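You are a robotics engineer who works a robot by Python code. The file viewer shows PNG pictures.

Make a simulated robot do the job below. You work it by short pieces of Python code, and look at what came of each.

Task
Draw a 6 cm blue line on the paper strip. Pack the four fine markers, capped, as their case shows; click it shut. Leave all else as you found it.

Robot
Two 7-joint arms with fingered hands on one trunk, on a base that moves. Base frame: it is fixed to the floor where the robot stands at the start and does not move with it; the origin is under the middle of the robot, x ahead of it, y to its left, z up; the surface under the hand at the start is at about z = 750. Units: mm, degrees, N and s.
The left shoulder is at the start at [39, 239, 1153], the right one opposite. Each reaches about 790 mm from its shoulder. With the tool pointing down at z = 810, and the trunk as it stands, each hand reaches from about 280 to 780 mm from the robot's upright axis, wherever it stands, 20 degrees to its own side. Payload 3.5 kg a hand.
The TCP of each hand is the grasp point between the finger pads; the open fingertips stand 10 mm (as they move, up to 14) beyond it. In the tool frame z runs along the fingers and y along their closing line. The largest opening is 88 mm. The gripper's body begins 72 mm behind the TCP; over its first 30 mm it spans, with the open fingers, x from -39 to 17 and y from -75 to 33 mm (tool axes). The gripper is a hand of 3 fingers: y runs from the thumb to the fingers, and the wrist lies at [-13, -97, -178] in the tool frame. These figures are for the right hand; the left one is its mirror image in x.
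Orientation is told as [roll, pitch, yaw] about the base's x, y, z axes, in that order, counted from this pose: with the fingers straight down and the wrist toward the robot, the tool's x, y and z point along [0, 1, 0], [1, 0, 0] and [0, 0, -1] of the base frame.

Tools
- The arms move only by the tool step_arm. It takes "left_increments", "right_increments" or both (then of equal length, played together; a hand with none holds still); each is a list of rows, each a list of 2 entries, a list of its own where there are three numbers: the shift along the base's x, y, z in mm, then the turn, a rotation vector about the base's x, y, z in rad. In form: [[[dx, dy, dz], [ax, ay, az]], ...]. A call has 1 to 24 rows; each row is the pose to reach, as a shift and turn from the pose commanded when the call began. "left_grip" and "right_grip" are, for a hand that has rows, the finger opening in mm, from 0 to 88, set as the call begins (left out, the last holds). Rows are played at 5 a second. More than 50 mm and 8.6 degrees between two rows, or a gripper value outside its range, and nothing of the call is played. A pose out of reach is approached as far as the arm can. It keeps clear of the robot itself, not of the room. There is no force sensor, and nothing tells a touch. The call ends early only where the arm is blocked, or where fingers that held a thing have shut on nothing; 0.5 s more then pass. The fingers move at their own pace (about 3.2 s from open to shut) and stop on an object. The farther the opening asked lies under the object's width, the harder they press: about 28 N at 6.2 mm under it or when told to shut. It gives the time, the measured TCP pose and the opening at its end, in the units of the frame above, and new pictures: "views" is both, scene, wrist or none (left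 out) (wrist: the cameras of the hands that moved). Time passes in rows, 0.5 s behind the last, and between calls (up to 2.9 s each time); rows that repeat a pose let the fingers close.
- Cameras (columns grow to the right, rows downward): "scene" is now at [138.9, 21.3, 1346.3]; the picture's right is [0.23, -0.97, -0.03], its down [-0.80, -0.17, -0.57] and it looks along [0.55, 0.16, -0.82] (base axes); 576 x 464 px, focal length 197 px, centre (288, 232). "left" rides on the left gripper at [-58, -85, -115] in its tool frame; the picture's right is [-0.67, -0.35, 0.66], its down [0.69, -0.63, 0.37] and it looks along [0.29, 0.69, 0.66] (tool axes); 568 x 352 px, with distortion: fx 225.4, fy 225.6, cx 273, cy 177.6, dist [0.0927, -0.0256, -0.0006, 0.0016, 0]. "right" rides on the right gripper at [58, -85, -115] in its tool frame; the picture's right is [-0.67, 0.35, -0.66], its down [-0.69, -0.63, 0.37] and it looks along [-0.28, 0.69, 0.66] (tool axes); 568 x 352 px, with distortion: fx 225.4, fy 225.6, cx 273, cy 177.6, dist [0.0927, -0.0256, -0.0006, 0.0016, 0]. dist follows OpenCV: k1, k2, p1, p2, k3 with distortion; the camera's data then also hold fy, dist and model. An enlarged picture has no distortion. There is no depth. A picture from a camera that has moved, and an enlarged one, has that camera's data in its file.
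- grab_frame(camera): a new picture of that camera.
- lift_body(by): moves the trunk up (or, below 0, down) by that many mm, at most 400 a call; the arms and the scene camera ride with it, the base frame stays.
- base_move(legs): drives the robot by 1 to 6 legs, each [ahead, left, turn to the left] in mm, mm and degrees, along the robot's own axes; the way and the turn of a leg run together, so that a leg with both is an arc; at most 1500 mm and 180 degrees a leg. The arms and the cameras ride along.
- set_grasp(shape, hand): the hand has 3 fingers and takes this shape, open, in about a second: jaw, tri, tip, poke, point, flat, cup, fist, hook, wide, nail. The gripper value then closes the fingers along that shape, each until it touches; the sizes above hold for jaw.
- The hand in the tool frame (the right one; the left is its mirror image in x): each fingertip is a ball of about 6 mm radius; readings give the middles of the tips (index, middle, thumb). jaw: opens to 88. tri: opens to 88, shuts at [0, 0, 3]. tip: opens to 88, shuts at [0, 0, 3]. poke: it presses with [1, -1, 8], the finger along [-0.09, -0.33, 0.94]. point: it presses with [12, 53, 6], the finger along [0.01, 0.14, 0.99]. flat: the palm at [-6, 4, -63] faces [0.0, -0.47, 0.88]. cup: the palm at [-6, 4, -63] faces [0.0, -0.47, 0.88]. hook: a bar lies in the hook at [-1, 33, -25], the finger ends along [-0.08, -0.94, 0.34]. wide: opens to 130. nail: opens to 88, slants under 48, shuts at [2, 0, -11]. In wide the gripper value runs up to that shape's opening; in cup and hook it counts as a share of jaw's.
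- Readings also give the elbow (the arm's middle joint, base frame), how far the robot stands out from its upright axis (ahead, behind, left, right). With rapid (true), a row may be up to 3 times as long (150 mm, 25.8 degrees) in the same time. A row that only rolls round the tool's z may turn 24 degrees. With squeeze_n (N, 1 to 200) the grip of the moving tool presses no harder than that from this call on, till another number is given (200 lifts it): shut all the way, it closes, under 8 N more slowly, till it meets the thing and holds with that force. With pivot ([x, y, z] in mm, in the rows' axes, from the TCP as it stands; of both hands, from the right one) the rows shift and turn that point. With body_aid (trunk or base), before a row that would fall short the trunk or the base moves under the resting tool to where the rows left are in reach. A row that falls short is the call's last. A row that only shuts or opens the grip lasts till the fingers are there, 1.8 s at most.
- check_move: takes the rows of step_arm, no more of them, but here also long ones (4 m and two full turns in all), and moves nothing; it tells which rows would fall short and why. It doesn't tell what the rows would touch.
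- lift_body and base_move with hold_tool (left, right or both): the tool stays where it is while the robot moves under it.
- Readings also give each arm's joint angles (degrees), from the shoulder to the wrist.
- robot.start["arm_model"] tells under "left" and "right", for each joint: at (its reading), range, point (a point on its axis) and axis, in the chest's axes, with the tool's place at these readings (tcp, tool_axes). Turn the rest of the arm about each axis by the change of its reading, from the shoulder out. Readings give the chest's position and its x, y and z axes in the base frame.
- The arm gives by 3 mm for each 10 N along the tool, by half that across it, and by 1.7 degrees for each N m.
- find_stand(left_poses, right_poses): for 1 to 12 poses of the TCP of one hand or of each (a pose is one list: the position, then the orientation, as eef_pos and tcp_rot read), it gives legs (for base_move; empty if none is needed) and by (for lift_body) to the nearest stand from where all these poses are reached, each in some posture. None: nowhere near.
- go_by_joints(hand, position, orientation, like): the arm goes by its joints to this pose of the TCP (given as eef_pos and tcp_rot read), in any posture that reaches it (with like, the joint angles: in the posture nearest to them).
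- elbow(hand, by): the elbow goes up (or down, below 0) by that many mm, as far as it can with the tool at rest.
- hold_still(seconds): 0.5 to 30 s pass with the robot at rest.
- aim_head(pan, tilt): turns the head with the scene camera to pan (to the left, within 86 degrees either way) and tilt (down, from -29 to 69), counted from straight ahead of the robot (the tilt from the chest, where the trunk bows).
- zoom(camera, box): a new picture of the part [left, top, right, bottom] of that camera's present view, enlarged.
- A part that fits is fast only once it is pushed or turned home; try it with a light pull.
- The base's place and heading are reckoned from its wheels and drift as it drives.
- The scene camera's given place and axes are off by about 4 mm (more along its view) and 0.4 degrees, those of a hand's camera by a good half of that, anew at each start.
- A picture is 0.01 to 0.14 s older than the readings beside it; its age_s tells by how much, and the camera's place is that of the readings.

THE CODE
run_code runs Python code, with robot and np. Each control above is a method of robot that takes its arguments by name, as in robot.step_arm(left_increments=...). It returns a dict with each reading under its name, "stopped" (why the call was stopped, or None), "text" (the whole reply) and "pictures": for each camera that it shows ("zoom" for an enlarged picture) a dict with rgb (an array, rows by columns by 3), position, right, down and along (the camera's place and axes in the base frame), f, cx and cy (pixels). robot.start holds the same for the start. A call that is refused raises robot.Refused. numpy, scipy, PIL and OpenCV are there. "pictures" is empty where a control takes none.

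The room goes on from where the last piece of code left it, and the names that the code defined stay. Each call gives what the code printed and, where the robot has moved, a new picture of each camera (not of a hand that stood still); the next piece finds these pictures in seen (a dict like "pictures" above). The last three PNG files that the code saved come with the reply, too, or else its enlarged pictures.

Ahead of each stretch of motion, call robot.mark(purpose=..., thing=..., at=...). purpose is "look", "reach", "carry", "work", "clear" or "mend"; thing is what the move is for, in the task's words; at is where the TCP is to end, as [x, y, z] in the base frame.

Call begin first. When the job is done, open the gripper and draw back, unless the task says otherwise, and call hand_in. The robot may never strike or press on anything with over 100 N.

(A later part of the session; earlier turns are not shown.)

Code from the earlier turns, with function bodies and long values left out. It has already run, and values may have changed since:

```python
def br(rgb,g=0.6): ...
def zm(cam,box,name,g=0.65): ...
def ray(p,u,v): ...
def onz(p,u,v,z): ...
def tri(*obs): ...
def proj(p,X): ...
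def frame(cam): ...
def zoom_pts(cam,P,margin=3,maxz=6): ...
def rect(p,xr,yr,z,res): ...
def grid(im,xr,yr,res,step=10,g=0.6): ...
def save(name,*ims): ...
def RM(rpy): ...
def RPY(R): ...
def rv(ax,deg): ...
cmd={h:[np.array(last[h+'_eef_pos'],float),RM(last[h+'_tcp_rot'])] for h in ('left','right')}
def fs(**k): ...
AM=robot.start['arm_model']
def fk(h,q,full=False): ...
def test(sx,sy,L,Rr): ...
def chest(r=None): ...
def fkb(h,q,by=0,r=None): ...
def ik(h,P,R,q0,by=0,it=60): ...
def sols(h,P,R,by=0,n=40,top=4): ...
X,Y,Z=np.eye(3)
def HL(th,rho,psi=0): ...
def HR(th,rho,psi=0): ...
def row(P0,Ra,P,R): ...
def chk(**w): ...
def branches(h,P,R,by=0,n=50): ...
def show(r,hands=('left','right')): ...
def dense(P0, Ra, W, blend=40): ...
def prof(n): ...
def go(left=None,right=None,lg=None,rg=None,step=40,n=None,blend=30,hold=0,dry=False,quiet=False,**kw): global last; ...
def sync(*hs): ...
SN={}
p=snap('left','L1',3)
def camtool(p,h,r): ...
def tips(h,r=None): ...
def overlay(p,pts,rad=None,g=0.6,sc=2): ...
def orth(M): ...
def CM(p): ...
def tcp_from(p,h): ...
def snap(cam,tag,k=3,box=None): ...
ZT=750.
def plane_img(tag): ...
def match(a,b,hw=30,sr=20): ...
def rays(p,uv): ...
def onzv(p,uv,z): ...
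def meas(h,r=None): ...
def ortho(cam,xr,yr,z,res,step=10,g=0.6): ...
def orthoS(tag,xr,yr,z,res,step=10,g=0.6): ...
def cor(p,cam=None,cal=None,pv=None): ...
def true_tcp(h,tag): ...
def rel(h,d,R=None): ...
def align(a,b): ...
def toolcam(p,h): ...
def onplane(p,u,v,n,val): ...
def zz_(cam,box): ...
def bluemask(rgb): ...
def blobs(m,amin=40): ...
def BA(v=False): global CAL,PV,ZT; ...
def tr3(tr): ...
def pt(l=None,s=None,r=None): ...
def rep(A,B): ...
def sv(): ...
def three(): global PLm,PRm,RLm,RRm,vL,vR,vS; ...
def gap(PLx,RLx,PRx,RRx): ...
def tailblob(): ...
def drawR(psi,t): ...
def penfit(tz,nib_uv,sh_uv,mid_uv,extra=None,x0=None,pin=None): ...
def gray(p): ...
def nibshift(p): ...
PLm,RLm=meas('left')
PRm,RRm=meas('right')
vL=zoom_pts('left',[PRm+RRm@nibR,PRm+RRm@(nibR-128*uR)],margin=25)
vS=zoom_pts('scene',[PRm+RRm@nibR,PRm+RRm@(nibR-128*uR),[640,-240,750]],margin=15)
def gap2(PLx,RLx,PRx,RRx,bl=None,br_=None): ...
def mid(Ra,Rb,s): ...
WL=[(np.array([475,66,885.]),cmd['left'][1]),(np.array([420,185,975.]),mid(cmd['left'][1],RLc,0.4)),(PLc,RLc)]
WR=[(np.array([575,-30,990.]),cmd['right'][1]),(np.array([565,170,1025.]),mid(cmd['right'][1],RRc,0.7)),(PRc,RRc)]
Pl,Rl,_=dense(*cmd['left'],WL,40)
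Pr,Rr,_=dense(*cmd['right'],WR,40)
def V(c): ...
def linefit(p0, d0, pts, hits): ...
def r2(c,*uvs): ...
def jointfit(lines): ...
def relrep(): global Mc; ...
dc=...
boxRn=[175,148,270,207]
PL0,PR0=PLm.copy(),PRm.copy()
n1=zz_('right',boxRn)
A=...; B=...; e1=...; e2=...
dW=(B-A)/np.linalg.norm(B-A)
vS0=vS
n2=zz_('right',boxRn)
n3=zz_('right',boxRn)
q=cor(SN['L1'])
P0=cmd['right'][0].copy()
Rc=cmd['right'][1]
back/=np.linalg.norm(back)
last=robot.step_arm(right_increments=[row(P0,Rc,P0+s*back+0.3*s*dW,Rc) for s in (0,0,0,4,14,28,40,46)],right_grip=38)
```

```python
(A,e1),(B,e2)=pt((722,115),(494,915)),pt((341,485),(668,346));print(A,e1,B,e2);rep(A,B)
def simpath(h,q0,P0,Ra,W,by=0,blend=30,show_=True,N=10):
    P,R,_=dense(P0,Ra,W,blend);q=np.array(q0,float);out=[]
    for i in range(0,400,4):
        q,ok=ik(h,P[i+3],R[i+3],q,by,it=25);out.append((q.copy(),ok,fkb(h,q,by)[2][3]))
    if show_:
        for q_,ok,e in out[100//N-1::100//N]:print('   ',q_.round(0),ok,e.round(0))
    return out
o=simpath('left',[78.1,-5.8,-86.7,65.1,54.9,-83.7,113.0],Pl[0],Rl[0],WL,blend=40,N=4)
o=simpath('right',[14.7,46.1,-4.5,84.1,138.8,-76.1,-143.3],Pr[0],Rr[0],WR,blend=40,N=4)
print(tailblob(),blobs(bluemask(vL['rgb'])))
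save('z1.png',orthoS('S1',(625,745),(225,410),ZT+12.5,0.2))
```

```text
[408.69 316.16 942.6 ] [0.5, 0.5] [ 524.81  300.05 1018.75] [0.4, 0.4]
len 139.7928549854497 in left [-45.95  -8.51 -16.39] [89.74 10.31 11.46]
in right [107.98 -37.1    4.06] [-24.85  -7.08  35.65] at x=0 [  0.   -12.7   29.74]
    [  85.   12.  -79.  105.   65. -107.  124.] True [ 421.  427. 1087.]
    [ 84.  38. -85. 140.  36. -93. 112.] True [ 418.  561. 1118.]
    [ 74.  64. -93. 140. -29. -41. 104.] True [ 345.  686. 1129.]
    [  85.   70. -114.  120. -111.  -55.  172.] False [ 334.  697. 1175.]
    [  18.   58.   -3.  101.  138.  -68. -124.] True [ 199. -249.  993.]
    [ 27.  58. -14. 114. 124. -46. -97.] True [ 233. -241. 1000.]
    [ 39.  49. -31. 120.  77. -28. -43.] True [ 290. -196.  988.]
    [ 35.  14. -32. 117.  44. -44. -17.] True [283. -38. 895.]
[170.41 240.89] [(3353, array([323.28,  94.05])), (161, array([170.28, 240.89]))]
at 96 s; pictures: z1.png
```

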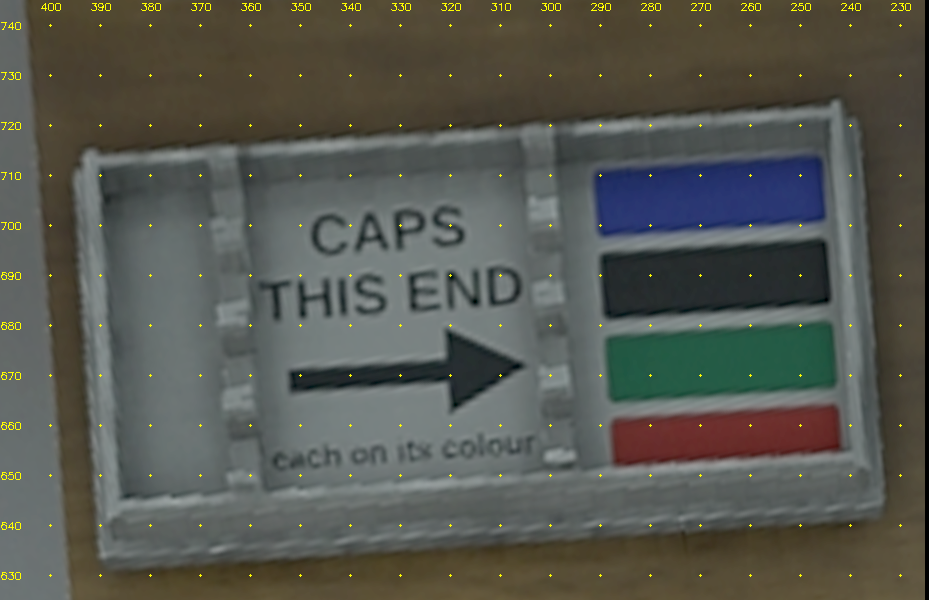

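```python
import inspect
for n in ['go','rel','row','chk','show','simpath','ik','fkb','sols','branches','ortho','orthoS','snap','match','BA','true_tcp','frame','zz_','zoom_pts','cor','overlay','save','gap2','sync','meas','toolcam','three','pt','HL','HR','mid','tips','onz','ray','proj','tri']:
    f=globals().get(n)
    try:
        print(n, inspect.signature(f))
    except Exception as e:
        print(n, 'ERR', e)
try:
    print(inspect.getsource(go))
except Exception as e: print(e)
print(last['text'])
print(cmd)
```

```text
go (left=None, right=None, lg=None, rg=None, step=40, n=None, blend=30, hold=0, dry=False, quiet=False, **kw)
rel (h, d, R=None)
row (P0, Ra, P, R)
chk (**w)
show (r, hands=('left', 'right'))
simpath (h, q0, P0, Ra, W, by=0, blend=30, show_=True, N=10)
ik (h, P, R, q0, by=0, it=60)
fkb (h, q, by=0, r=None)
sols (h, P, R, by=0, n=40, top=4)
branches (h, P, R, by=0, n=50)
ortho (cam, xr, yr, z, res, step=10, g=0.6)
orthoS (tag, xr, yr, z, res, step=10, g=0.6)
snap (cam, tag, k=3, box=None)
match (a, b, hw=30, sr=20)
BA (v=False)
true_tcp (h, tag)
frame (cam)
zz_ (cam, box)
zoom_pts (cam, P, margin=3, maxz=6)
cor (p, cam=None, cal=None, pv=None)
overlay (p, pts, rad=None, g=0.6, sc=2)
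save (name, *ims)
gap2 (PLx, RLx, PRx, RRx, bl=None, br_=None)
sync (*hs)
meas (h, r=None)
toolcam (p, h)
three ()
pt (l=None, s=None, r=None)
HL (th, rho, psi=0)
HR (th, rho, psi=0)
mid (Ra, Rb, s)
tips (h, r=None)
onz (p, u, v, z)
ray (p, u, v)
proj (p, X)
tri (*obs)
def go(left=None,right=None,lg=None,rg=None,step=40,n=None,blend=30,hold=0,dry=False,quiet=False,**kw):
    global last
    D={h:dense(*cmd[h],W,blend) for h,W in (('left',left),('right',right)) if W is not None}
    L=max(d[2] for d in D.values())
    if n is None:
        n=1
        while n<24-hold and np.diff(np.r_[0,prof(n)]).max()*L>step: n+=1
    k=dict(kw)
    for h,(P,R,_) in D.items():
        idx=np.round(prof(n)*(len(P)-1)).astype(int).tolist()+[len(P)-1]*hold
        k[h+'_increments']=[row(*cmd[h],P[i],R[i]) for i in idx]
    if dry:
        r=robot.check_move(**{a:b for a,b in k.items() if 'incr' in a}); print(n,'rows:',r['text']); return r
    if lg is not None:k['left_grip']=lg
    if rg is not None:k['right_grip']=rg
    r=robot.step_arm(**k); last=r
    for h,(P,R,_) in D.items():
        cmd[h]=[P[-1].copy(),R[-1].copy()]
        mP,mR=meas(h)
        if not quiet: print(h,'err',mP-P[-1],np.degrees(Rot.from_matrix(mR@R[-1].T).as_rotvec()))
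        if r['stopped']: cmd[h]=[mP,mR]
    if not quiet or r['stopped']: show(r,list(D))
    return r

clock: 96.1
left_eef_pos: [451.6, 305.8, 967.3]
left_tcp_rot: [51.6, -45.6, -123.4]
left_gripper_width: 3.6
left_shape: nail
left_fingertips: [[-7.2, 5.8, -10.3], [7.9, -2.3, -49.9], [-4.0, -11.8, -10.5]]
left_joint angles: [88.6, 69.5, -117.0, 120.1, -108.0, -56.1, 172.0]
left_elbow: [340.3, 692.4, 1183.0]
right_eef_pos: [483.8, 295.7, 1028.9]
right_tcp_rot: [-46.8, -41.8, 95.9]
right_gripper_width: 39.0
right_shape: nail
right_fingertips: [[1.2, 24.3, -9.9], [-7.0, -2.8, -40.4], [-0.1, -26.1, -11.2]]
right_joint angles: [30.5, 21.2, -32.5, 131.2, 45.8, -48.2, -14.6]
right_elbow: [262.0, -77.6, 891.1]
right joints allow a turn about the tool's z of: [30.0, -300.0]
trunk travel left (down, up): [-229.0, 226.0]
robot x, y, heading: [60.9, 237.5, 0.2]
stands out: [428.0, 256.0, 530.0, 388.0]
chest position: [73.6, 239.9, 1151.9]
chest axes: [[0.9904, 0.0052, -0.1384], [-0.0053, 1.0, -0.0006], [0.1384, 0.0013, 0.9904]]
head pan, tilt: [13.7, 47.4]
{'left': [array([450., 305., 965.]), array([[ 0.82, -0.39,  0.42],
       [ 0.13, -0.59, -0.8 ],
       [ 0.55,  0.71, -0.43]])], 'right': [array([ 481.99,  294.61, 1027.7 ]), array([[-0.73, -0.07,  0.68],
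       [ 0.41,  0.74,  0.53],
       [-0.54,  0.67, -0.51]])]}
at 96 s; pictures: none, as the robot has not moved
```

```python
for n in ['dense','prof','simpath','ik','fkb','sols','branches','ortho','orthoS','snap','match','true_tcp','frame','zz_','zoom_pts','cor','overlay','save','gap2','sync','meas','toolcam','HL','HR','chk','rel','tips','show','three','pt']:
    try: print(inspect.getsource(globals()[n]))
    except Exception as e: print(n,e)
p=frame('scene'); save('s',p['rgb'] if isinstance(p,dict) else p)
```

```text
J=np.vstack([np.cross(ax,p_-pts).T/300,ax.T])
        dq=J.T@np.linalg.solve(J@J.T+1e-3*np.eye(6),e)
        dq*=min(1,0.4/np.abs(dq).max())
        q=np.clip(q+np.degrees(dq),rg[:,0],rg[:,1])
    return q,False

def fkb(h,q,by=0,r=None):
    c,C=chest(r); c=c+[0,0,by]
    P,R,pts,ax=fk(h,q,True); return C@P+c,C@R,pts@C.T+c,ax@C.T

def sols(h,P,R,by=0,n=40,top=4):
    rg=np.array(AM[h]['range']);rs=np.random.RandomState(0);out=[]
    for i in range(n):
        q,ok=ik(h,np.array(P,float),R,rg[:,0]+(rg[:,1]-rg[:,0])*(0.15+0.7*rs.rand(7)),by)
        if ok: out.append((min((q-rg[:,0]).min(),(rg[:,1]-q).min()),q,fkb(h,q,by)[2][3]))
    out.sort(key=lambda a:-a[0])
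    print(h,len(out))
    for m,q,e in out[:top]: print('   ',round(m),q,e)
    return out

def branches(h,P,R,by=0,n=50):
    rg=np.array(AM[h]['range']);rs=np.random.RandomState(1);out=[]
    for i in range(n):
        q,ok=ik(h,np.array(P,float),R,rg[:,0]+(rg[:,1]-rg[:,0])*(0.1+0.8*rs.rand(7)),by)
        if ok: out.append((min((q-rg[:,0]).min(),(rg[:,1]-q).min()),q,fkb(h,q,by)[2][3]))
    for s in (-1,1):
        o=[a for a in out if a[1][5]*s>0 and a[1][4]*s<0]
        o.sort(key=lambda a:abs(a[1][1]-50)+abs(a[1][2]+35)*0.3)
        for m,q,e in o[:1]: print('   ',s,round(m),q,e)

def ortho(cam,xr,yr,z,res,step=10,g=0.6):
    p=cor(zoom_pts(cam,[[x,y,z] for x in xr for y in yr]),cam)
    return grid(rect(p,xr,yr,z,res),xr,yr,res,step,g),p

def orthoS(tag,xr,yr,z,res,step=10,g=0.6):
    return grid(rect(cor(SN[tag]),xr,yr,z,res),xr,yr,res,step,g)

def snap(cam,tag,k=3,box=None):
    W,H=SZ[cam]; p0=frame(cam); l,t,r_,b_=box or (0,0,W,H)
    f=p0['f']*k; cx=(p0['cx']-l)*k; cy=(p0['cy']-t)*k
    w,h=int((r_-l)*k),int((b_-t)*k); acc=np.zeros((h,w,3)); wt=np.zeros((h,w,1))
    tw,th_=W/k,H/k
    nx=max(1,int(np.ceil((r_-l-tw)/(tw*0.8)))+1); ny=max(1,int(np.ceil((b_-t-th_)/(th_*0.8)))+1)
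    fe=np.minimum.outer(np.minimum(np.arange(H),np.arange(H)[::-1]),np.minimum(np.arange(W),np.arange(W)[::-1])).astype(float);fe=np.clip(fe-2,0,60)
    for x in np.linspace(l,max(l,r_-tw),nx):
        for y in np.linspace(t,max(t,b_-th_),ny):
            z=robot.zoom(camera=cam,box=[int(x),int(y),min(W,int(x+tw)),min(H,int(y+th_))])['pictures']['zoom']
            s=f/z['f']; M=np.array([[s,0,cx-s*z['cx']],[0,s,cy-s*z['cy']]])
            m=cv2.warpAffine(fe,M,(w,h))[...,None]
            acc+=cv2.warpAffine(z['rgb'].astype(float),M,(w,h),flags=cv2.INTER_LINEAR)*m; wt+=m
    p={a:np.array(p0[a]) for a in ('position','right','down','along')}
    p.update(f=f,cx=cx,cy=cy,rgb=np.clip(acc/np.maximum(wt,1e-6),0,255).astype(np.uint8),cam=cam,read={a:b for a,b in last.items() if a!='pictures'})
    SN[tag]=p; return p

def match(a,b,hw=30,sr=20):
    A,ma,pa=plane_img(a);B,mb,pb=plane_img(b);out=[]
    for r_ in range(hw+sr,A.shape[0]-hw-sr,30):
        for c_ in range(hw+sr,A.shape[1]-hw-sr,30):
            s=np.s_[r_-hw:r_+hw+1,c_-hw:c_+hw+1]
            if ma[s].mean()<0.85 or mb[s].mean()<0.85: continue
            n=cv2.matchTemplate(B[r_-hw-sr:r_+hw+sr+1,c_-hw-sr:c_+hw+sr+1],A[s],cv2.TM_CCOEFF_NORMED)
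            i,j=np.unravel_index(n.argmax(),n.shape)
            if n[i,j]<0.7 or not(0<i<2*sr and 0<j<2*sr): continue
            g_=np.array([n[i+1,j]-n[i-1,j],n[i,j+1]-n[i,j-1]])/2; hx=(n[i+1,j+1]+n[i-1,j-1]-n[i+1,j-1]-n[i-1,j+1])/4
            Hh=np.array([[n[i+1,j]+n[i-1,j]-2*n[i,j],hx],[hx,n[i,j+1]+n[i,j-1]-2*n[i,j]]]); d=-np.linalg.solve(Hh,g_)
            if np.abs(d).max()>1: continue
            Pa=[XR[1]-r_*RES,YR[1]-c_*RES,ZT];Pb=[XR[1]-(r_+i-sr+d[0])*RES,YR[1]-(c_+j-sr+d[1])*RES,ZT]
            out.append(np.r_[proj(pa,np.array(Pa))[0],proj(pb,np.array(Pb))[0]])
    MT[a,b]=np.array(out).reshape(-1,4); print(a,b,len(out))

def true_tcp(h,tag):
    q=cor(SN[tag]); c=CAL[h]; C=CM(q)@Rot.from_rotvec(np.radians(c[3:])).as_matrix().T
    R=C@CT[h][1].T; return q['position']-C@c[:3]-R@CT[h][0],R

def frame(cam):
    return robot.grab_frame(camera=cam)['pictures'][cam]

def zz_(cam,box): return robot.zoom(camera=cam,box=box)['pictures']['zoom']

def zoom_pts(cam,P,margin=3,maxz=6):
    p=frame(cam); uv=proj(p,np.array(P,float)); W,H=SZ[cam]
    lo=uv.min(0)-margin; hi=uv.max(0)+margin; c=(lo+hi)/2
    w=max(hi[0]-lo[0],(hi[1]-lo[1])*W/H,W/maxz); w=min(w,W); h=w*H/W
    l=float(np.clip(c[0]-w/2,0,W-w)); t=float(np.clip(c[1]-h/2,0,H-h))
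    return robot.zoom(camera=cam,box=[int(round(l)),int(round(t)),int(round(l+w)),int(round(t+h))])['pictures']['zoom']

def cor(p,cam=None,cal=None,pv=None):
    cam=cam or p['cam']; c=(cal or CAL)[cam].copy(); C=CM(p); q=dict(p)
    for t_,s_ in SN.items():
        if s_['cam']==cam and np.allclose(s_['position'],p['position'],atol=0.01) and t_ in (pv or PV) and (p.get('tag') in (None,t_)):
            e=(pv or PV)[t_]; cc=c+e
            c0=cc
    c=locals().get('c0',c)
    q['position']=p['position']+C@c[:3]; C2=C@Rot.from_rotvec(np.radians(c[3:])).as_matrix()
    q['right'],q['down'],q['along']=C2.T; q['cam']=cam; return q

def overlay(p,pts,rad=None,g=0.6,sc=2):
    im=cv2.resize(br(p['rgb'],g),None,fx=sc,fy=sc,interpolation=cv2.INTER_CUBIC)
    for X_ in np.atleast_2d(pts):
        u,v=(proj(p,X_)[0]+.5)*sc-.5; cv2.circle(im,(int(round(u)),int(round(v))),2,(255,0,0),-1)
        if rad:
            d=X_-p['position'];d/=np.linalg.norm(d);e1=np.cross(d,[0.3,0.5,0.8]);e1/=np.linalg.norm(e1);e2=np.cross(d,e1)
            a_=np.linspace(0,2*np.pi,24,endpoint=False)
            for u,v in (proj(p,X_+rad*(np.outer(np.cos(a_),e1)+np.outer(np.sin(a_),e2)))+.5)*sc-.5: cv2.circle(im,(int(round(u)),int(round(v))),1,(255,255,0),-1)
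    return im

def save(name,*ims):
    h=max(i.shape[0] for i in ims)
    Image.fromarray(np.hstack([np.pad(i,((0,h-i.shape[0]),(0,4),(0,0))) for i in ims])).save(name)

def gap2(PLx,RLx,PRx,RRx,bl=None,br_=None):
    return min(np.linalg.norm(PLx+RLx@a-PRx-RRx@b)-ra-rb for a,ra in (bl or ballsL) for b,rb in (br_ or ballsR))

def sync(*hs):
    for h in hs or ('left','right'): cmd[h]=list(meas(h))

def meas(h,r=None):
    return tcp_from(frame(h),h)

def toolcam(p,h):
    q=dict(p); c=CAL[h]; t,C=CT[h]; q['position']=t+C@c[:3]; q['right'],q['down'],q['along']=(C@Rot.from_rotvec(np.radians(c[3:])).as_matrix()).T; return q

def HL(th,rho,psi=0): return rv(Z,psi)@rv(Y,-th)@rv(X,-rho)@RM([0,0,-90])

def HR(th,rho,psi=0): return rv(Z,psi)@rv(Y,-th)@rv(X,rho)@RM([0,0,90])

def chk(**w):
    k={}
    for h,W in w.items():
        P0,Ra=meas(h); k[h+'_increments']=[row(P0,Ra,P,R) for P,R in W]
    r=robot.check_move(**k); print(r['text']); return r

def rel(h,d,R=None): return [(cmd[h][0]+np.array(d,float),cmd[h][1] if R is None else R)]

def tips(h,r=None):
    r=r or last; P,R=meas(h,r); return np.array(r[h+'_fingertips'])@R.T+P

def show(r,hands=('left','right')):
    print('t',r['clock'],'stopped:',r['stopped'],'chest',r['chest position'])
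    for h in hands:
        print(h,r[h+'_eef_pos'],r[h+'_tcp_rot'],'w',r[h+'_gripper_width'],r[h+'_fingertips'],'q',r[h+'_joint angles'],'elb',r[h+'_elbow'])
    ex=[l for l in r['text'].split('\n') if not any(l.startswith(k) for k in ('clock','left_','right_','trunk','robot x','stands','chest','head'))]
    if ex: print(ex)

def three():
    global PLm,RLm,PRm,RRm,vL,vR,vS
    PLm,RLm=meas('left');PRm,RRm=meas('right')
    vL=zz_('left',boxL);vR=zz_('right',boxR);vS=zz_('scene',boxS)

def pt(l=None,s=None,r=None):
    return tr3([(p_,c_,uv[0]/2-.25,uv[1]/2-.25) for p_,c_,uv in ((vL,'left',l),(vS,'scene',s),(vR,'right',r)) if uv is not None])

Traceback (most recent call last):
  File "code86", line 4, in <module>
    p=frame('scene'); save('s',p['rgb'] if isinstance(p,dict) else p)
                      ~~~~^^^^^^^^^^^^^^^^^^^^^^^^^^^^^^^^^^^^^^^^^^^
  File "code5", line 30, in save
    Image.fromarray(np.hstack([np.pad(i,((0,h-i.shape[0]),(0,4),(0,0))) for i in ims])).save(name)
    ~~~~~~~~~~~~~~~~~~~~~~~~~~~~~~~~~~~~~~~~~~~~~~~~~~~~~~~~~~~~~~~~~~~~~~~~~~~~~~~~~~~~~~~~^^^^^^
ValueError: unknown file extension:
at 96 s; pictures: none, as the robot has not moved
```

```python
p=snap('scene','S9',3); save('s.png',br(p['rgb'],0.7))
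im,pp=ortho('scene',(620,750),(210,420),760,0.2); save('case.png',im)
```

```text
at 96 s; pictures: s.png, case.png
```

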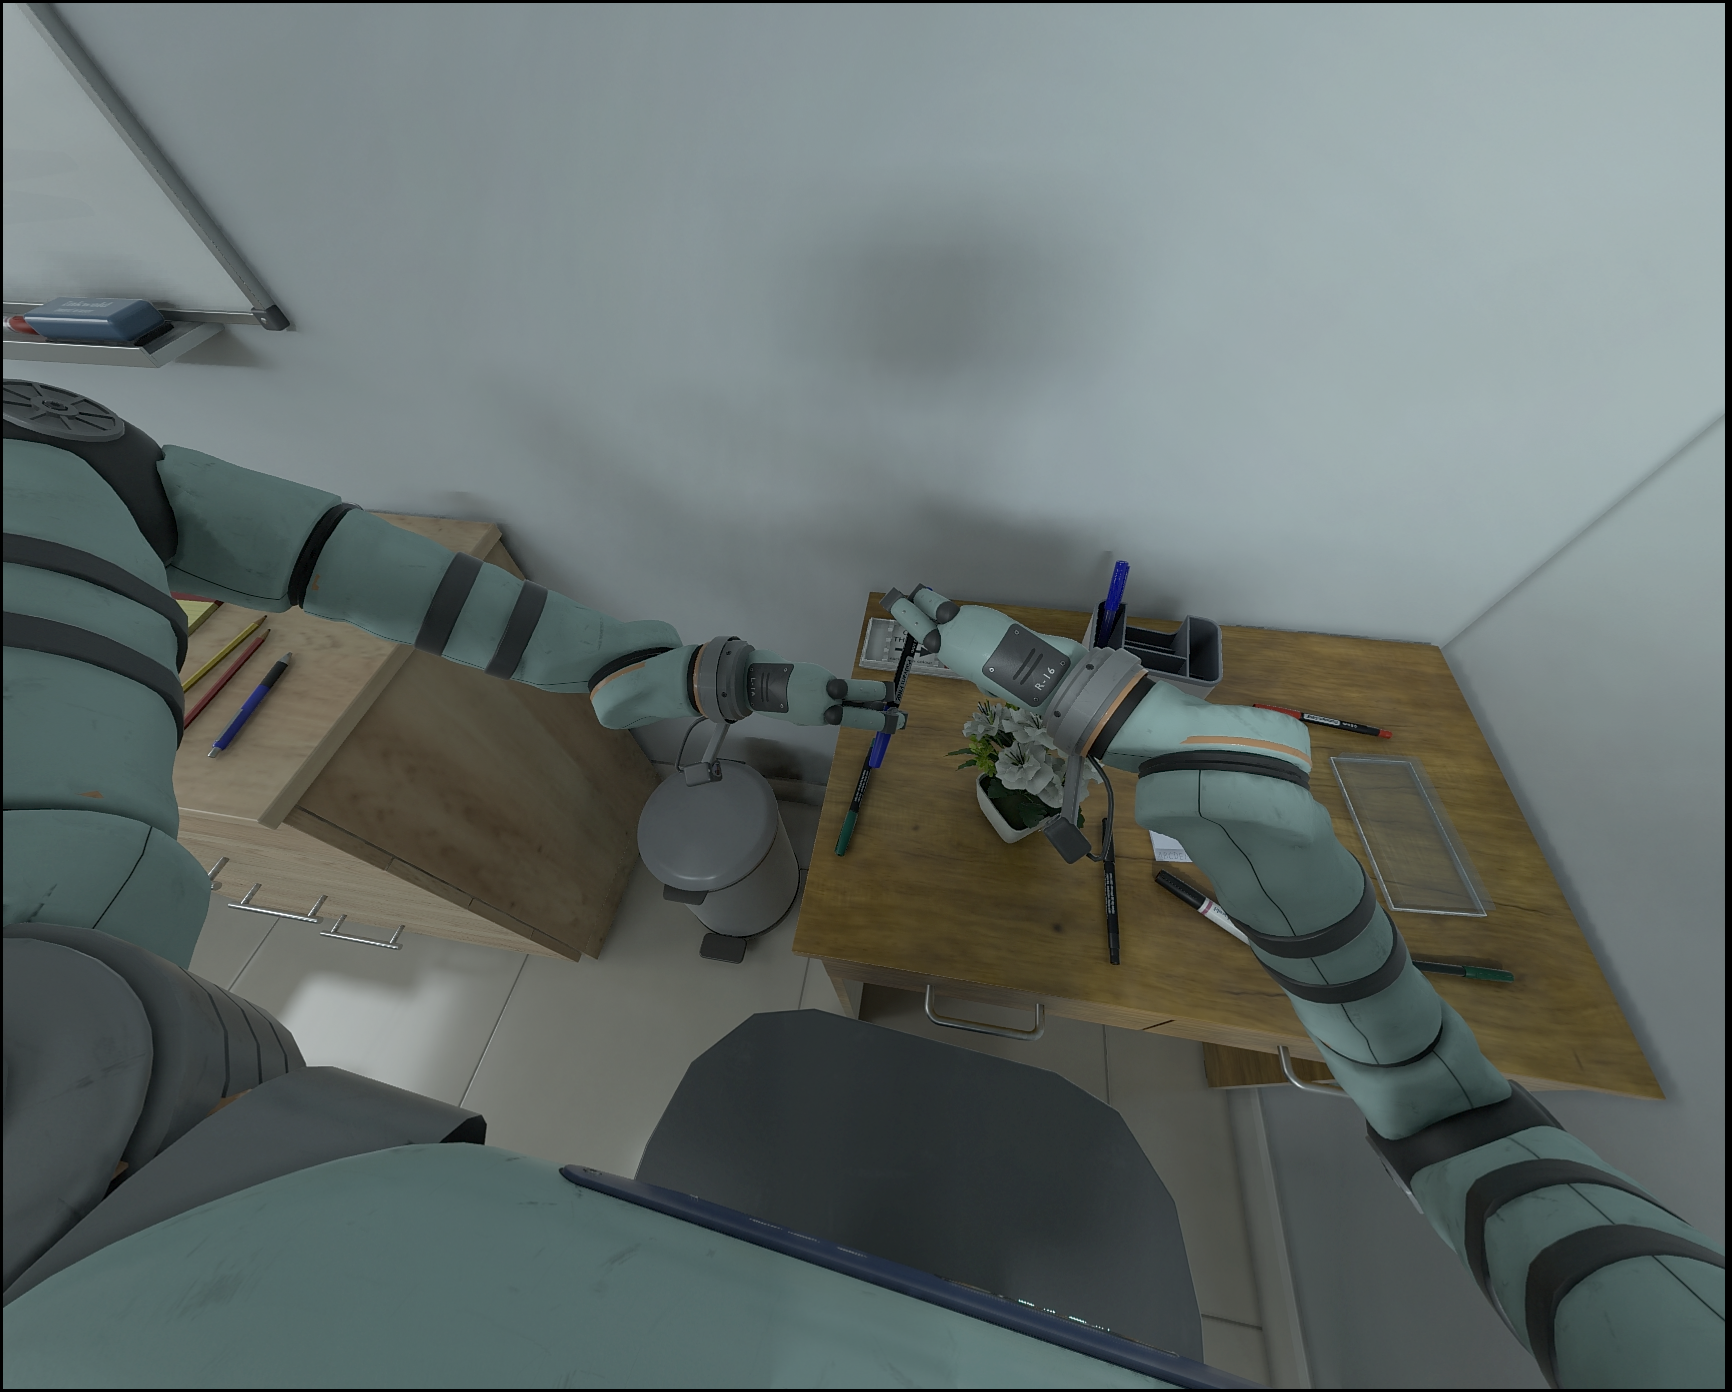

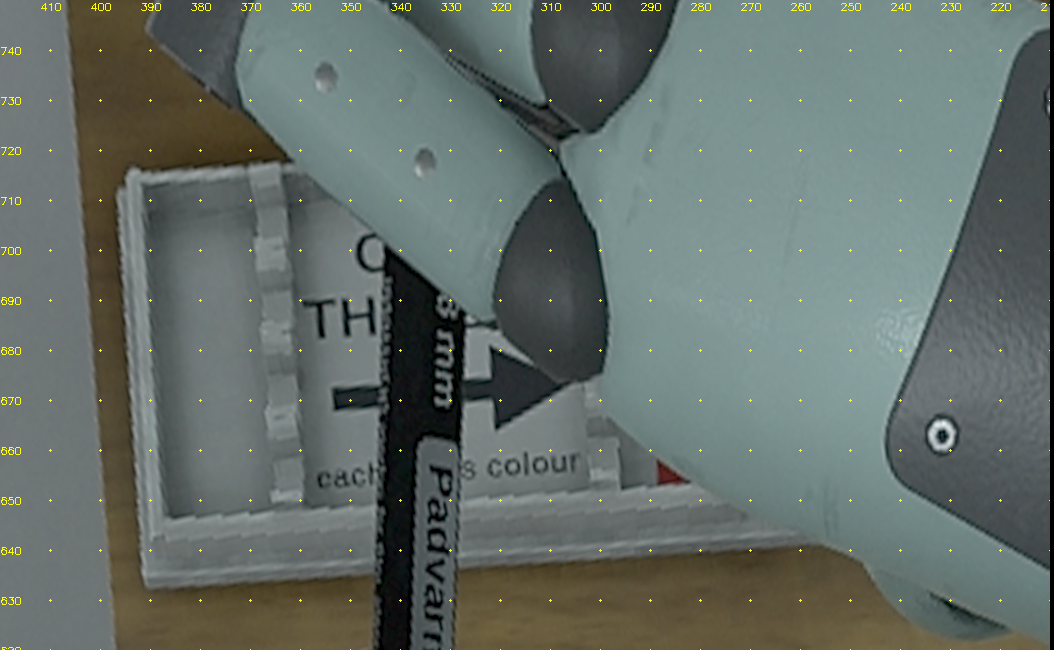

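```python
print(list(SN))
save('a.png',orthoS('S1',(280,800),(-380,440),750,0.55,step=50))
save('b.png',orthoS('S1',(620,750),(210,420),760,0.2))
for t in SN:
    if t.startswith('L'): print(t,SN[t]['position'],SN[t]['along'])
```

```text
['S1', 'L1', 'L2', 'L3', 'L4', 'L5', 'L6', 'L7', 'L8', 'R1', 'L9', 'L10', 'L11', 'S9']
L1 [298.1 424.6 930.2] [ 0.25 -0.71 -0.66]
L2 [302.8 425.8 886.9] [ 0.25 -0.71 -0.66]
L3 [303.1 425.9 874.5] [ 0.25 -0.71 -0.66]
L4 [302.7 426.4 874.5] [ 0.25 -0.71 -0.66]
L5 [312.5 423.8 941.2] [ 0.34 -0.76 -0.55]
L6 [331.  442.5 881.5] [ 0.14 -0.74 -0.66]
L7 [341.8 438.9 862.9] [ 0.14 -0.74 -0.66]
L8 [342.  438.1 859.4] [ 0.14 -0.74 -0.66]
L9 [407.6  11.8 896. ] [ 0.74  0.14 -0.66]
L10 [409.4   2.8 865.3] [ 0.74  0.14 -0.66]
L11 [410.5   2.1 863.1] [ 0.74  0.14 -0.66]
at 96 s; pictures: a.png, b.png
```

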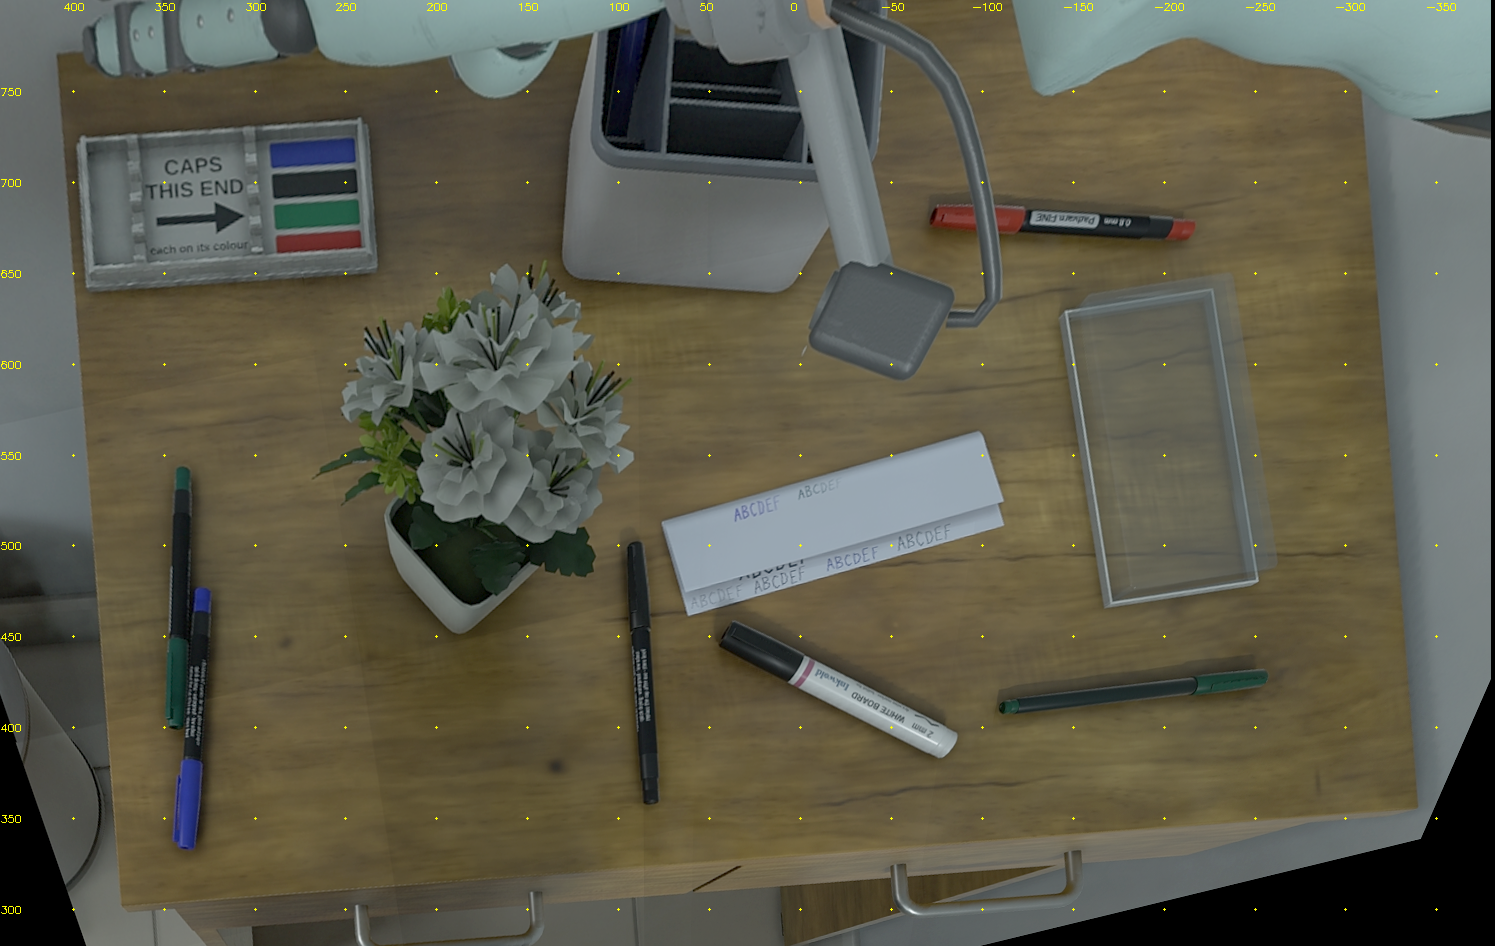

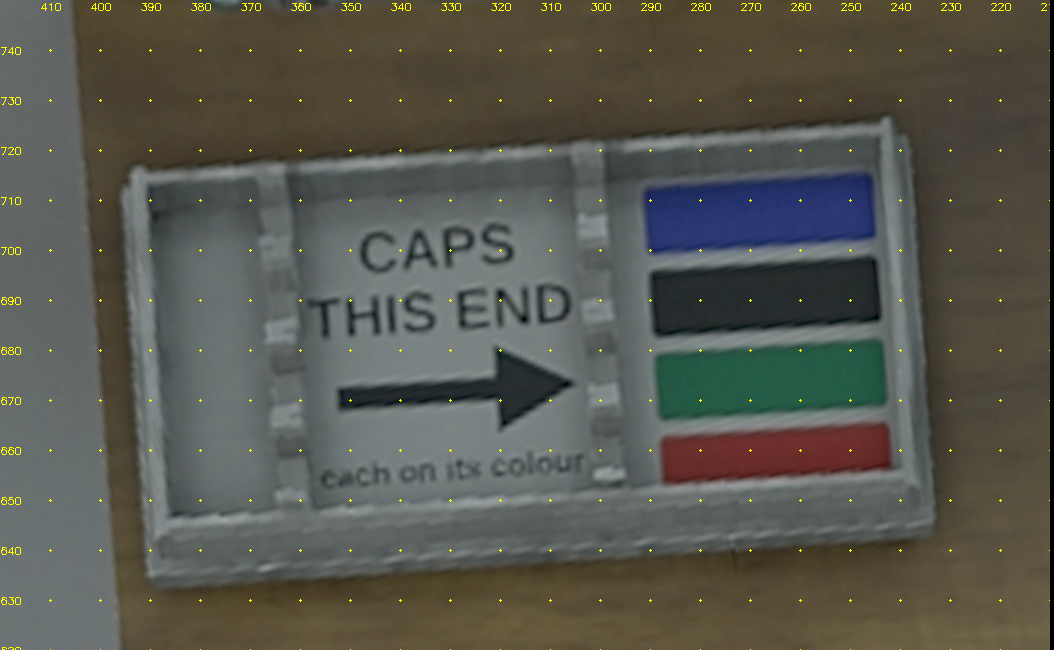

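```python
print(AM['left']['range']); print(AM['right']['range'])
for by in (-150,-200,-225):
    print('by',by)
    for nm,h,P,rpy in [('blue','left',(711,294,760),(0,0,3)),('black R','right',(692,325,760),(0,0,3)),('black R p-8','right',(692,325,760),(0,-8,3)),('lid place R','right',(684,315,768),(0,0,3)),('lid place L','left',(684,315,768),(0,0,3)),('red','right',(679,-143,745),(0,0,-3)),('lid+','right',(553,-202,760),(0,0,98)),('lid-','right',(553,-202,760),(0,0,-82)),('black pick','right',(430,89,745),(0,0,94)),('green pick','left',(470,351,745),(0,0,-92))]:
        print(nm,end=' '); o=sols(h,P,RM(rpy),by,n=25,top=2)
print(robot.find_stand(left_poses=[[711,294,760,0,0,3]],right_poses=[[692,325,760,0,0,3],[679,-143,745,0,0,-3]])['text'])
```

```text
[[-66.0, 170.0], [-23.0, 147.0], [-147.0, 147.0], [2.0, 144.0], [-164.0, 164.0], [-164.0, 164.0], [-172.0, 172.0]]
[[-66.0, 170.0], [-23.0, 147.0], [-147.0, 147.0], [2.0, 144.0], [-164.0, 164.0], [-164.0, 164.0], [-172.0, 172.0]]
by -150
blue left 17
    54 [ 86.53  30.54 -75.25  68.9   73.02 -77.74  89.75] [428.44 518.26 974.35]
    48 [ 74.97  24.58 -52.78  68.51  61.8  -90.02  83.42] [416.16 509.15 915.56]
black R right 13
    31 [ 88.55   7.53 -66.72  49.43  66.79 -80.78  85.05] [421.36  79.49 954.63]
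    29 [ 85.03   5.6  -58.19  49.3   60.36 -84.3   82.77] [416.68  82.52 938.27]
black R p-8 right 16
    35 [ 92.43  12.3  -81.17  59.04  64.4  -74.79  98.16] [428.71  62.23 974.19]
    31 [ 81.12   7.97 -59.49  58.7   50.1  -84.27  89.65] [415.9   64.75 920.49]
lid place R right 14
    34 [ 86.79  10.77 -64.59  56.51  66.52 -85.43  87.89] [424.87  60.62 950.68]
    32 [ 84.     9.17 -58.6   56.41  62.28 -88.25  86.13] [421.04  63.38 937.04]
lid place L left 20
    59 [ 80.71  36.08 -67.67  81.05  71.07 -86.53  93.66] [417.82 555.   957.94]
    54 [ 71.78  30.73 -52.24  80.65  64.84 -95.93  88.8 ] [407.82 544.79 910.82]
red right 23
    64 [ 41.7   42.72  -4.43  80.43  63.05 -90.3   38.72] [ 308.94 -176.28  835.39]
    64 [ 42.43  47.71 -10.99  80.44  66.2  -86.04  41.32] [ 306.35 -192.78  851.68]
lid+ right 12
    56 [ 66.1   75.92 -67.98  58.01 -80.54 105.63  39.94] [ 301.35 -248.99  994.88]
    44 [  52.31   68.96  -36.01   57.31 -107.68  119.89   38.8 ] [ 296.35 -245.62  946.99]
lid- right 18
    23 [  41.22    8.4    27.66  100.55   13.23 -141.01   97.43] [312.07 -29.92 763.7 ]
    22 [  41.01    8.81   27.21  100.54   14.23 -141.66   98.3 ] [311.45 -32.07 763.49]
black pick right 12
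    22 [  30.59   44.22  -18.58  121.94  116.8  -108.59   -3.88] [ 260.64 -188.68  805.29]
    22 [  30.73   44.6   -18.89  121.95  116.73 -108.01   -4.11] [ 260.98 -189.97  806.78]
green pick left 13
    31 [  36.18   30.27  -17.23  112.73  113.   -119.41    1.23] [289.36 601.27 780.67]
    31 [ 48.36  52.12 -40.42 113.48 112.24 -84.46 -10.44] [315.63 673.48 873.73]
by -200
blue left 16
    52 [ 82.38  28.79 -57.64  70.69  71.44 -92.52  86.69] [426.06 517.3  908.45]
    51 [ 81.21  28.02 -55.31  70.72  70.23 -93.9   86.15] [425.06 515.7  902.12]
black R right 14
    32 [ 91.07   8.91 -60.76  52.18  69.3  -88.52  85.22] [425.29  76.38 922.45]
    30 [ 88.54   7.19 -54.58  52.03  64.63 -91.28  83.67] [422.28  79.9  909.93]
black R p-8 right 16
    36 [ 91.85  13.4  -69.86  61.87  64.61 -84.44  94.95] [430.4   56.06 928.36]
    33 [ 85.65  10.17 -57.94  61.66  56.61 -90.08  90.57] [423.99  61.05 897.14]
lid place R right 14
    35 [ 90.53  12.36 -61.22  58.57  71.32 -91.74  88.45] [429.4   58.5  924.12]
    33 [ 87.25  10.15 -54.07  58.43  66.25 -95.42  86.63] [425.69  63.16 907.25]
lid place L left 17
    57 [ 78.85  34.43 -55.07  82.39  73.62 -98.94  91.77] [417.65 551.06 901.65]
    57 [ 78.38  34.06 -54.21  82.36  73.3  -99.54  91.56] [417.32 550.17 898.98]
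red right 22
    61 [ 47.4   54.6  -15.79  82.66  74.29 -89.48  46.69] [ 313.38 -210.88  839.04]
    61 [ 48.13  56.64 -18.76  82.75  75.47 -87.34  47.37] [ 312.1  -216.24  847.33]
lid+ right 10
    51 [ 68.2   78.42 -62.71  59.99 -86.16 112.98  41.12] [ 295.95 -252.81  961.05]
    40 [  57.1    72.98  -38.26   59.44 -106.33  124.16   39.79] [ 295.62 -250.91  924.08]
lid- right 19
    16 [  60.62   -6.69   51.34  102.95  -25.7  -117.91   63.01] [364.45  62.35 772.75]
    16 [  61.45   -7.34   52.54  102.98  -27.38 -116.41   61.72] [365.61  66.26 775.6 ]
black pick right 12
    20 [  39.78   54.72  -23.03  124.37  123.22 -100.13   -1.58] [ 287.1  -217.43  814.11]
    19 [ 44.9   62.76 -31.77 124.69 122.54 -87.8   -7.47] [ 290.32 -236.17  854.72]
green pick left 10
    29 [  44.25   38.99  -21.11  115.06  119.63 -113.37    5.77] [318.54 630.12 777.48]
    28 [ 54.22  55.1  -39.08 115.66 118.86 -87.18  -5.28] [328.93 677.93 854.  ]
by -225
blue left 16
    52 [ 84.26  29.3  -56.03  71.07  74.04 -95.68  86.9 ] [427.99 516.93 894.85]
    52 [ 83.95  29.04 -55.37  70.99  73.69 -96.06  86.73] [427.83 516.26 893.13]
black R right 14
    33 [ 94.24  10.2  -61.8   52.64  73.5  -90.1   85.8 ] [427.64  75.27 915.38]
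    31 [ 90.43   7.57 -52.47  52.43  66.49 -94.49  83.77] [423.97  80.75 896.23]
black R p-8 right 15
    37 [ 92.81  13.74 -66.33  62.51  65.99 -88.02  93.96] [431.26  55.8  910.72]
    35 [ 88.79  11.5  -58.54  62.37  60.77 -91.92  91.32] [427.8   59.63 890.07]
lid place R right 14
    37 [ 93.8   13.61 -62.19  58.82  75.48 -93.1   88.98] [431.53  57.75 917.84]
    33 [ 88.81  10.1  -51.11  58.6   67.66 -99.03  86.5 ] [426.9   65.44 891.72]
lid place L left 15
    59 [  82.16   35.76  -55.79   82.59   77.56 -100.47   92.55] [420.71 552.07 895.53]
    54 [  76.47   30.86  -45.17   82.24   72.96 -107.85   90.09] [417.3  539.34 862.61]
red right 21
    61 [  47.98   46.74   -3.54   83.04   71.68 -102.06   45.2 ] [ 326.93 -185.27  793.94]
    61 [ 50.33  57.56 -17.95  83.15  78.13 -91.12  48.7 ] [ 316.87 -217.08  832.89]
lid+ right 10
    47 [ 69.7   79.22 -60.5   60.19 -89.12 117.13  41.09] [ 295.01 -253.21  943.71]
    37 [  60.03   74.56  -39.48   59.74 -106.38  126.85   39.67] [ 296.24 -251.82  912.25]
lid- right 21
    17 [  64.1    -5.82   51.89  103.17  -26.81 -120.16   61.76] [375.55  62.77 762.96]
    17 [  64.63   -6.24   52.67  103.21  -27.97 -119.13   60.88] [376.19  65.36 764.85]
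black pick right 13
    19 [ 45.27  60.14 -26.04 125.   126.68 -95.45  -1.71] [ 296.7 -228.9  823.4]
    19 [ 52.91  69.18 -37.95 125.44 126.62 -81.41  -9.33] [ 297.18 -245.42  873.55]
green pick left 10
    28 [  48.92   43.67  -23.59  115.69  122.79 -109.37    6.76] [331.   643.61 781.27]
    28 [ 56.29  55.24 -36.73 116.1  122.27 -90.57  -2.02] [334.65 676.38 837.84]
legs: [[0.0, 75.0, 0.0]]
by: -200.0
at 96 s; pictures: scene
```

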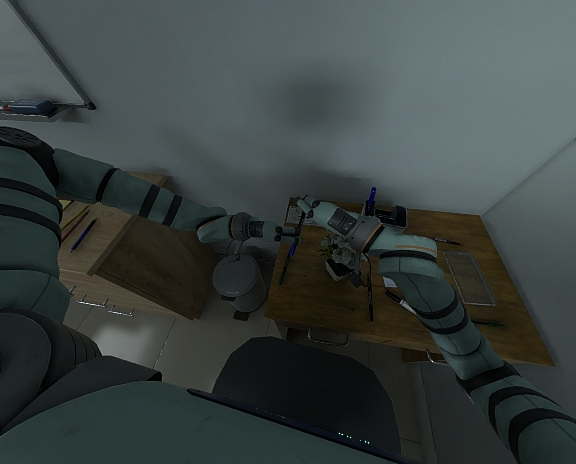

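```python
for h in ('left','right'):
    for q4 in (2,20,30,40,50,60,70,80,90):
        q=np.array([80,20,-50,q4,60,-90,80.]); _,_,pts,_=fkb(h,q)
        if h=='left': print(q4,np.linalg.norm(pts[5]-pts[1]).round(0),end='; ')
    print(pts.round(0))
for dz in (0,50,100,150,200):
    for nm,h,P,rpy in [('blue','left',(711,294,760),(0,0,3)),('black R','right',(692,325,760),(0,0,3)),('black R -10','right',(692,325,760),(0,-10,3)),('lid R','right',(684,315,768),(0,0,3)),('red','right',(679,-143,745),(0,0,-3))]:
        r=robot.find_stand(**{h+'_poses':[[P[0],P[1],P[2]+dz,*rpy]]})
        print(dz,nm,r['text'].replace('\n',' '))
```

```text
2 588.0; 20 588.0; 30 582.0; 40 571.0; 50 556.0; 60 537.0; 70 514.0; 80 487.0; 90 456.0; [[ 110.  411. 1148.]
 [ 131.  474. 1161.]
 [ 217.  483. 1135.]
 [ 424.  478. 1085.]
 [ 470.  398. 1109.]
 [ 510.  220. 1177.]
 [ 548.  200. 1142.]]
[[ 112.   65. 1147.]
 [ 134.    3. 1160.]
 [ 220.   -6. 1135.]
 [ 427.    1. 1085.]
 [ 472.   82. 1109.]
 [ 509.  261. 1176.]
 [ 548.  280. 1142.]]
0 blue legs: [] by: -200.0
0 black R legs: [[0.0, 0.0, 15.0]] by: -100.0
0 black R -10 legs: [] by: -200.0
0 lid R legs: [[0.0, 0.0, 15.0]] by: -100.0
0 red legs: [] by: -100.0
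50 blue legs: [] by: -200.0
50 black R legs: [[0.0, 0.0, 15.0]] by: -100.0
50 black R -10 legs: [] by: -200.0
50 lid R legs: [[0.0, 0.0, 15.0]] by: -100.0
50 red legs: [] by: -100.0
100 blue legs: [] by: -100.0
100 black R legs: [[0.0, 0.0, 15.0]] by: -100.0
100 black R -10 legs: [[0.0, 75.0, 0.0]] by: -100.0
100 lid R legs: [[0.0, 0.0, 15.0]] by: -100.0
100 red legs: [] by: -100.0
150 blue legs: [] by: -100.0
150 black R legs: [[0.0, 0.0, 15.0]] by: -100.0
150 black R -10 legs: [[0.0, 75.0, 0.0]] by: -100.0
150 lid R legs: [[0.0, 0.0, 15.0]] by: -100.0
150 red legs: [] by: -100.0
200 blue legs: [[0.0, -75.0, 0.0]] by: -100.0
200 black R legs: [[0.0, 75.0, 0.0], [0.0, 0.0, 15.0]] by: 0.0
200 black R -10 legs: [[0.0, 75.0, 0.0]] by: -100.0
200 lid R legs: [[0.0, 0.0, 15.0]] by: -100.0
200 red legs: [] by: -100.0
at 96 s; pictures: scene
```

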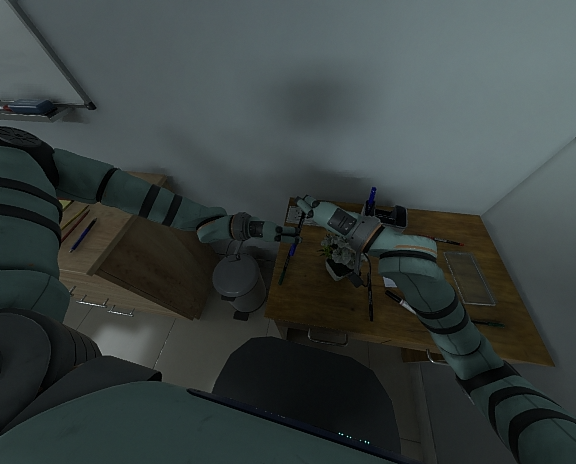

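```python
for x in (680,700,715,730):
    print('L',x); chk(left=[(np.array([500,380,980.]),RM([20,-20,-70])),(np.array([x,294,940.]),RM([0,0,3]))])
for x in (640,660,680,700):
    print('R',x); chk(right=[(np.array([450,90,1000.]),RM([0,0,94])),(np.array([x,325,940.]),RM([0,0,3]))])
print(robot.start['text'][:2500])
```

```text
L 680
every row is in reach
left fingertips at the last pose, as now bent (base frame): [[687.0, 289.0, 951.0], [678.0, 302.0, 991.0], [669.0, 291.0, 952.0]]
L 700
every row is in reach
left fingertips at the last pose, as now bent (base frame): [[707.0, 289.0, 951.0], [698.0, 302.0, 991.0], [689.0, 291.0, 952.0]]
L 715
every row is in reach
left fingertips at the last pose, as now bent (base frame): [[722.0, 289.0, 951.0], [713.0, 302.0, 991.0], [704.0, 291.0, 952.0]]
L 730
every row is in reach
left fingertips at the last pose, as now bent (base frame): [[737.0, 289.0, 951.0], [728.0, 302.0, 991.0], [719.0, 291.0, 952.0]]
R 640
every row is in reach
right fingertips at the last pose, as now bent (base frame): [[666.0, 326.0, 951.0], [638.0, 317.0, 981.0], [615.0, 322.0, 952.0]]
R 660
every row is in reach
right fingertips at the last pose, as now bent (base frame): [[686.0, 326.0, 951.0], [658.0, 317.0, 981.0], [635.0, 322.0, 952.0]]
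R 680
every row is in reach
right fingertips at the last pose, as now bent (base frame): [[706.0, 326.0, 951.0], [678.0, 317.0, 981.0], [655.0, 322.0, 952.0]]
R 700
every row is in reach
right fingertips at the last pose, as now bent (base frame): [[726.0, 326.0, 951.0], [698.0, 317.0, 981.0], [675.0, 322.0, 952.0]]
clock: 0.0
left_eef_pos: [335.8, 449.2, 959.5]
left_tcp_rot: [-0.1, 0.0, 0.0]
left_gripper_width: 87.7
left_shape: jaw
left_fingertips: [[-4.4, 49.0, 1.7], [9.1, 49.6, 3.3], [0.2, -49.8, 0.1]]
left_joint angles: [-37.0, 73.4, 44.3, 130.9, 91.6, -71.9, 42.3]
left_elbow: [-40.6, 527.0, 1112.9]
right_eef_pos: [403.1, 30.8, 977.7]
right_tcp_rot: [0.0, 0.2, 0.0]
right_gripper_width: 87.6
right_shape: jaw
right_fingertips: [[5.0, 49.2, 1.8], [-9.2, 49.6, 3.2], [0.0, -50.6, 1.4]]
right_joint angles: [121.6, 31.4, -99.5, 120.7, -138.8, 88.9, -85.0]
right_elbow: [347.9, -231.8, 1295.9]
trunk travel left (down, up): [-229.0, 226.0]
robot x, y, heading: [0.4, -1.8, -0.1]
stands out: [468.0, 251.0, 594.0, 304.0]
chest position: [13.7, 2.6, 1150.6]
chest axes: [[0.9905, -0.0002, -0.1374], [0.0, 1.0, -0.0018], [0.1374, 0.0017, 0.9905]]
head pan, tilt: [13.7, 47.4]
at 96 s; pictures: scene
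```

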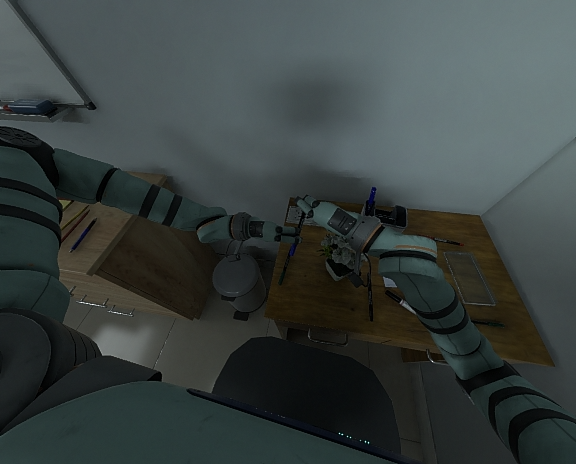

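```python
def okp(h,W):
    P0,Ra=meas(h); r=robot.check_move(**{h+'_increments':[row(P0,Ra,P,R) for P,R in W]}); return r['text'].split('\n')[0][:160]
for z in (820,850,880):
    print(z,'L',okp('left',[(np.array([500,380,980.]),RM([20,-20,-70])),(np.array([715,294,z]),RM([0,0,3]))]))
    print(z,'R',okp('right',[(np.array([450,90,1000.]),RM([0,0,94])),(np.array([695,325,z]),RM([0,0,3]))]))
    print(z,'Rred',okp('right',[(np.array([450,90,1000.]),RM([0,0,94])),(np.array([682,-143,z-15]),RM([0,0,-3]))]))
qR=last['right_joint angles'];qL=last['left_joint angles']
print('right away')
o=simpath('right',qR,*cmd['right'],[(np.array([455,255,1060.]),cmd['right'][1]),(np.array([430,89,960.]),RM([0,0,94]))])
print('left')
o2=simpath('left',qL,*cmd['left'],[(np.array([520,380,990.]),RM([25,-22,-60])),(np.array([690,320,960.]),RM([11,0,-5]))])
```

```text
820 L every row is in reach
820 R every row is in reach
820 Rred every row is in reach
850 L every row is in reach
850 R every row is in reach
850 Rred every row is in reach
880 L every row is in reach
880 R every row is in reach
880 Rred every row is in reach
right away
    [ 30.  25. -29. 138.  49. -53. -10.] True [ 260. -100.  898.]
    [ 31.  31. -26. 142.  57. -57.  -6.] True [ 266. -128.  914.]
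    [ 33.  38. -24. 142.  66. -60.  -3.] True [ 275. -157.  939.]
    [ 35.  44. -23. 141.  76. -62.  -2.] True [ 281. -183.  965.]
    [ 37.  50. -23. 139.  86. -64.  -2.] True [ 283. -204.  991.]
    [ 39.  55. -24. 137.  95. -67.  -4.] True [ 285. -219. 1014.]
    [ 41.  59. -25. 135. 104. -70.  -5.] True [ 286. -229. 1034.]
    [ 44.  62. -27. 132. 112. -75.  -7.] True [ 288. -236. 1050.]
    [ 46.  64. -30. 128. 119. -80.  -7.] True [ 291. -240. 1064.]
    [ 49.  66. -34. 125. 125. -85.  -8.] True [ 295. -241. 1076.]
left
    [  90.   75. -116.  125. -100.  -46.  164.] True [ 320.  707. 1196.]
    [  91.   79. -114.  131.  -84.  -35.  150.] True [ 303.  718. 1208.]
    [  97.   81. -116.  135.  -57.  -31.  129.] True [ 296.  719. 1227.]
    [ 109.   80. -125.  137.  -28.  -35.  114.] True [ 301.  705. 1260.]
    [ 121.   75. -132.  137.   -5.  -40.  109.] True [ 312.  680. 1294.]
    [ 124.   65. -132.  131.   13.  -45.  113.] True [ 341.  637. 1312.]
    [ 127.   54. -132.  122.   30.  -45.  115.] True [ 364.  587. 1326.]
    [ 130.   44. -135.  111.   47.  -41.  114.] True [ 379.  531. 1336.]
    [ 133.   31. -140.   96.   72.  -34.  104.] True [ 386.  469. 1336.]
    [ 128.   25. -138.   78.  104.  -39.   83.] True [ 401.  440. 1306.]
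at 96 s; pictures: scene
```

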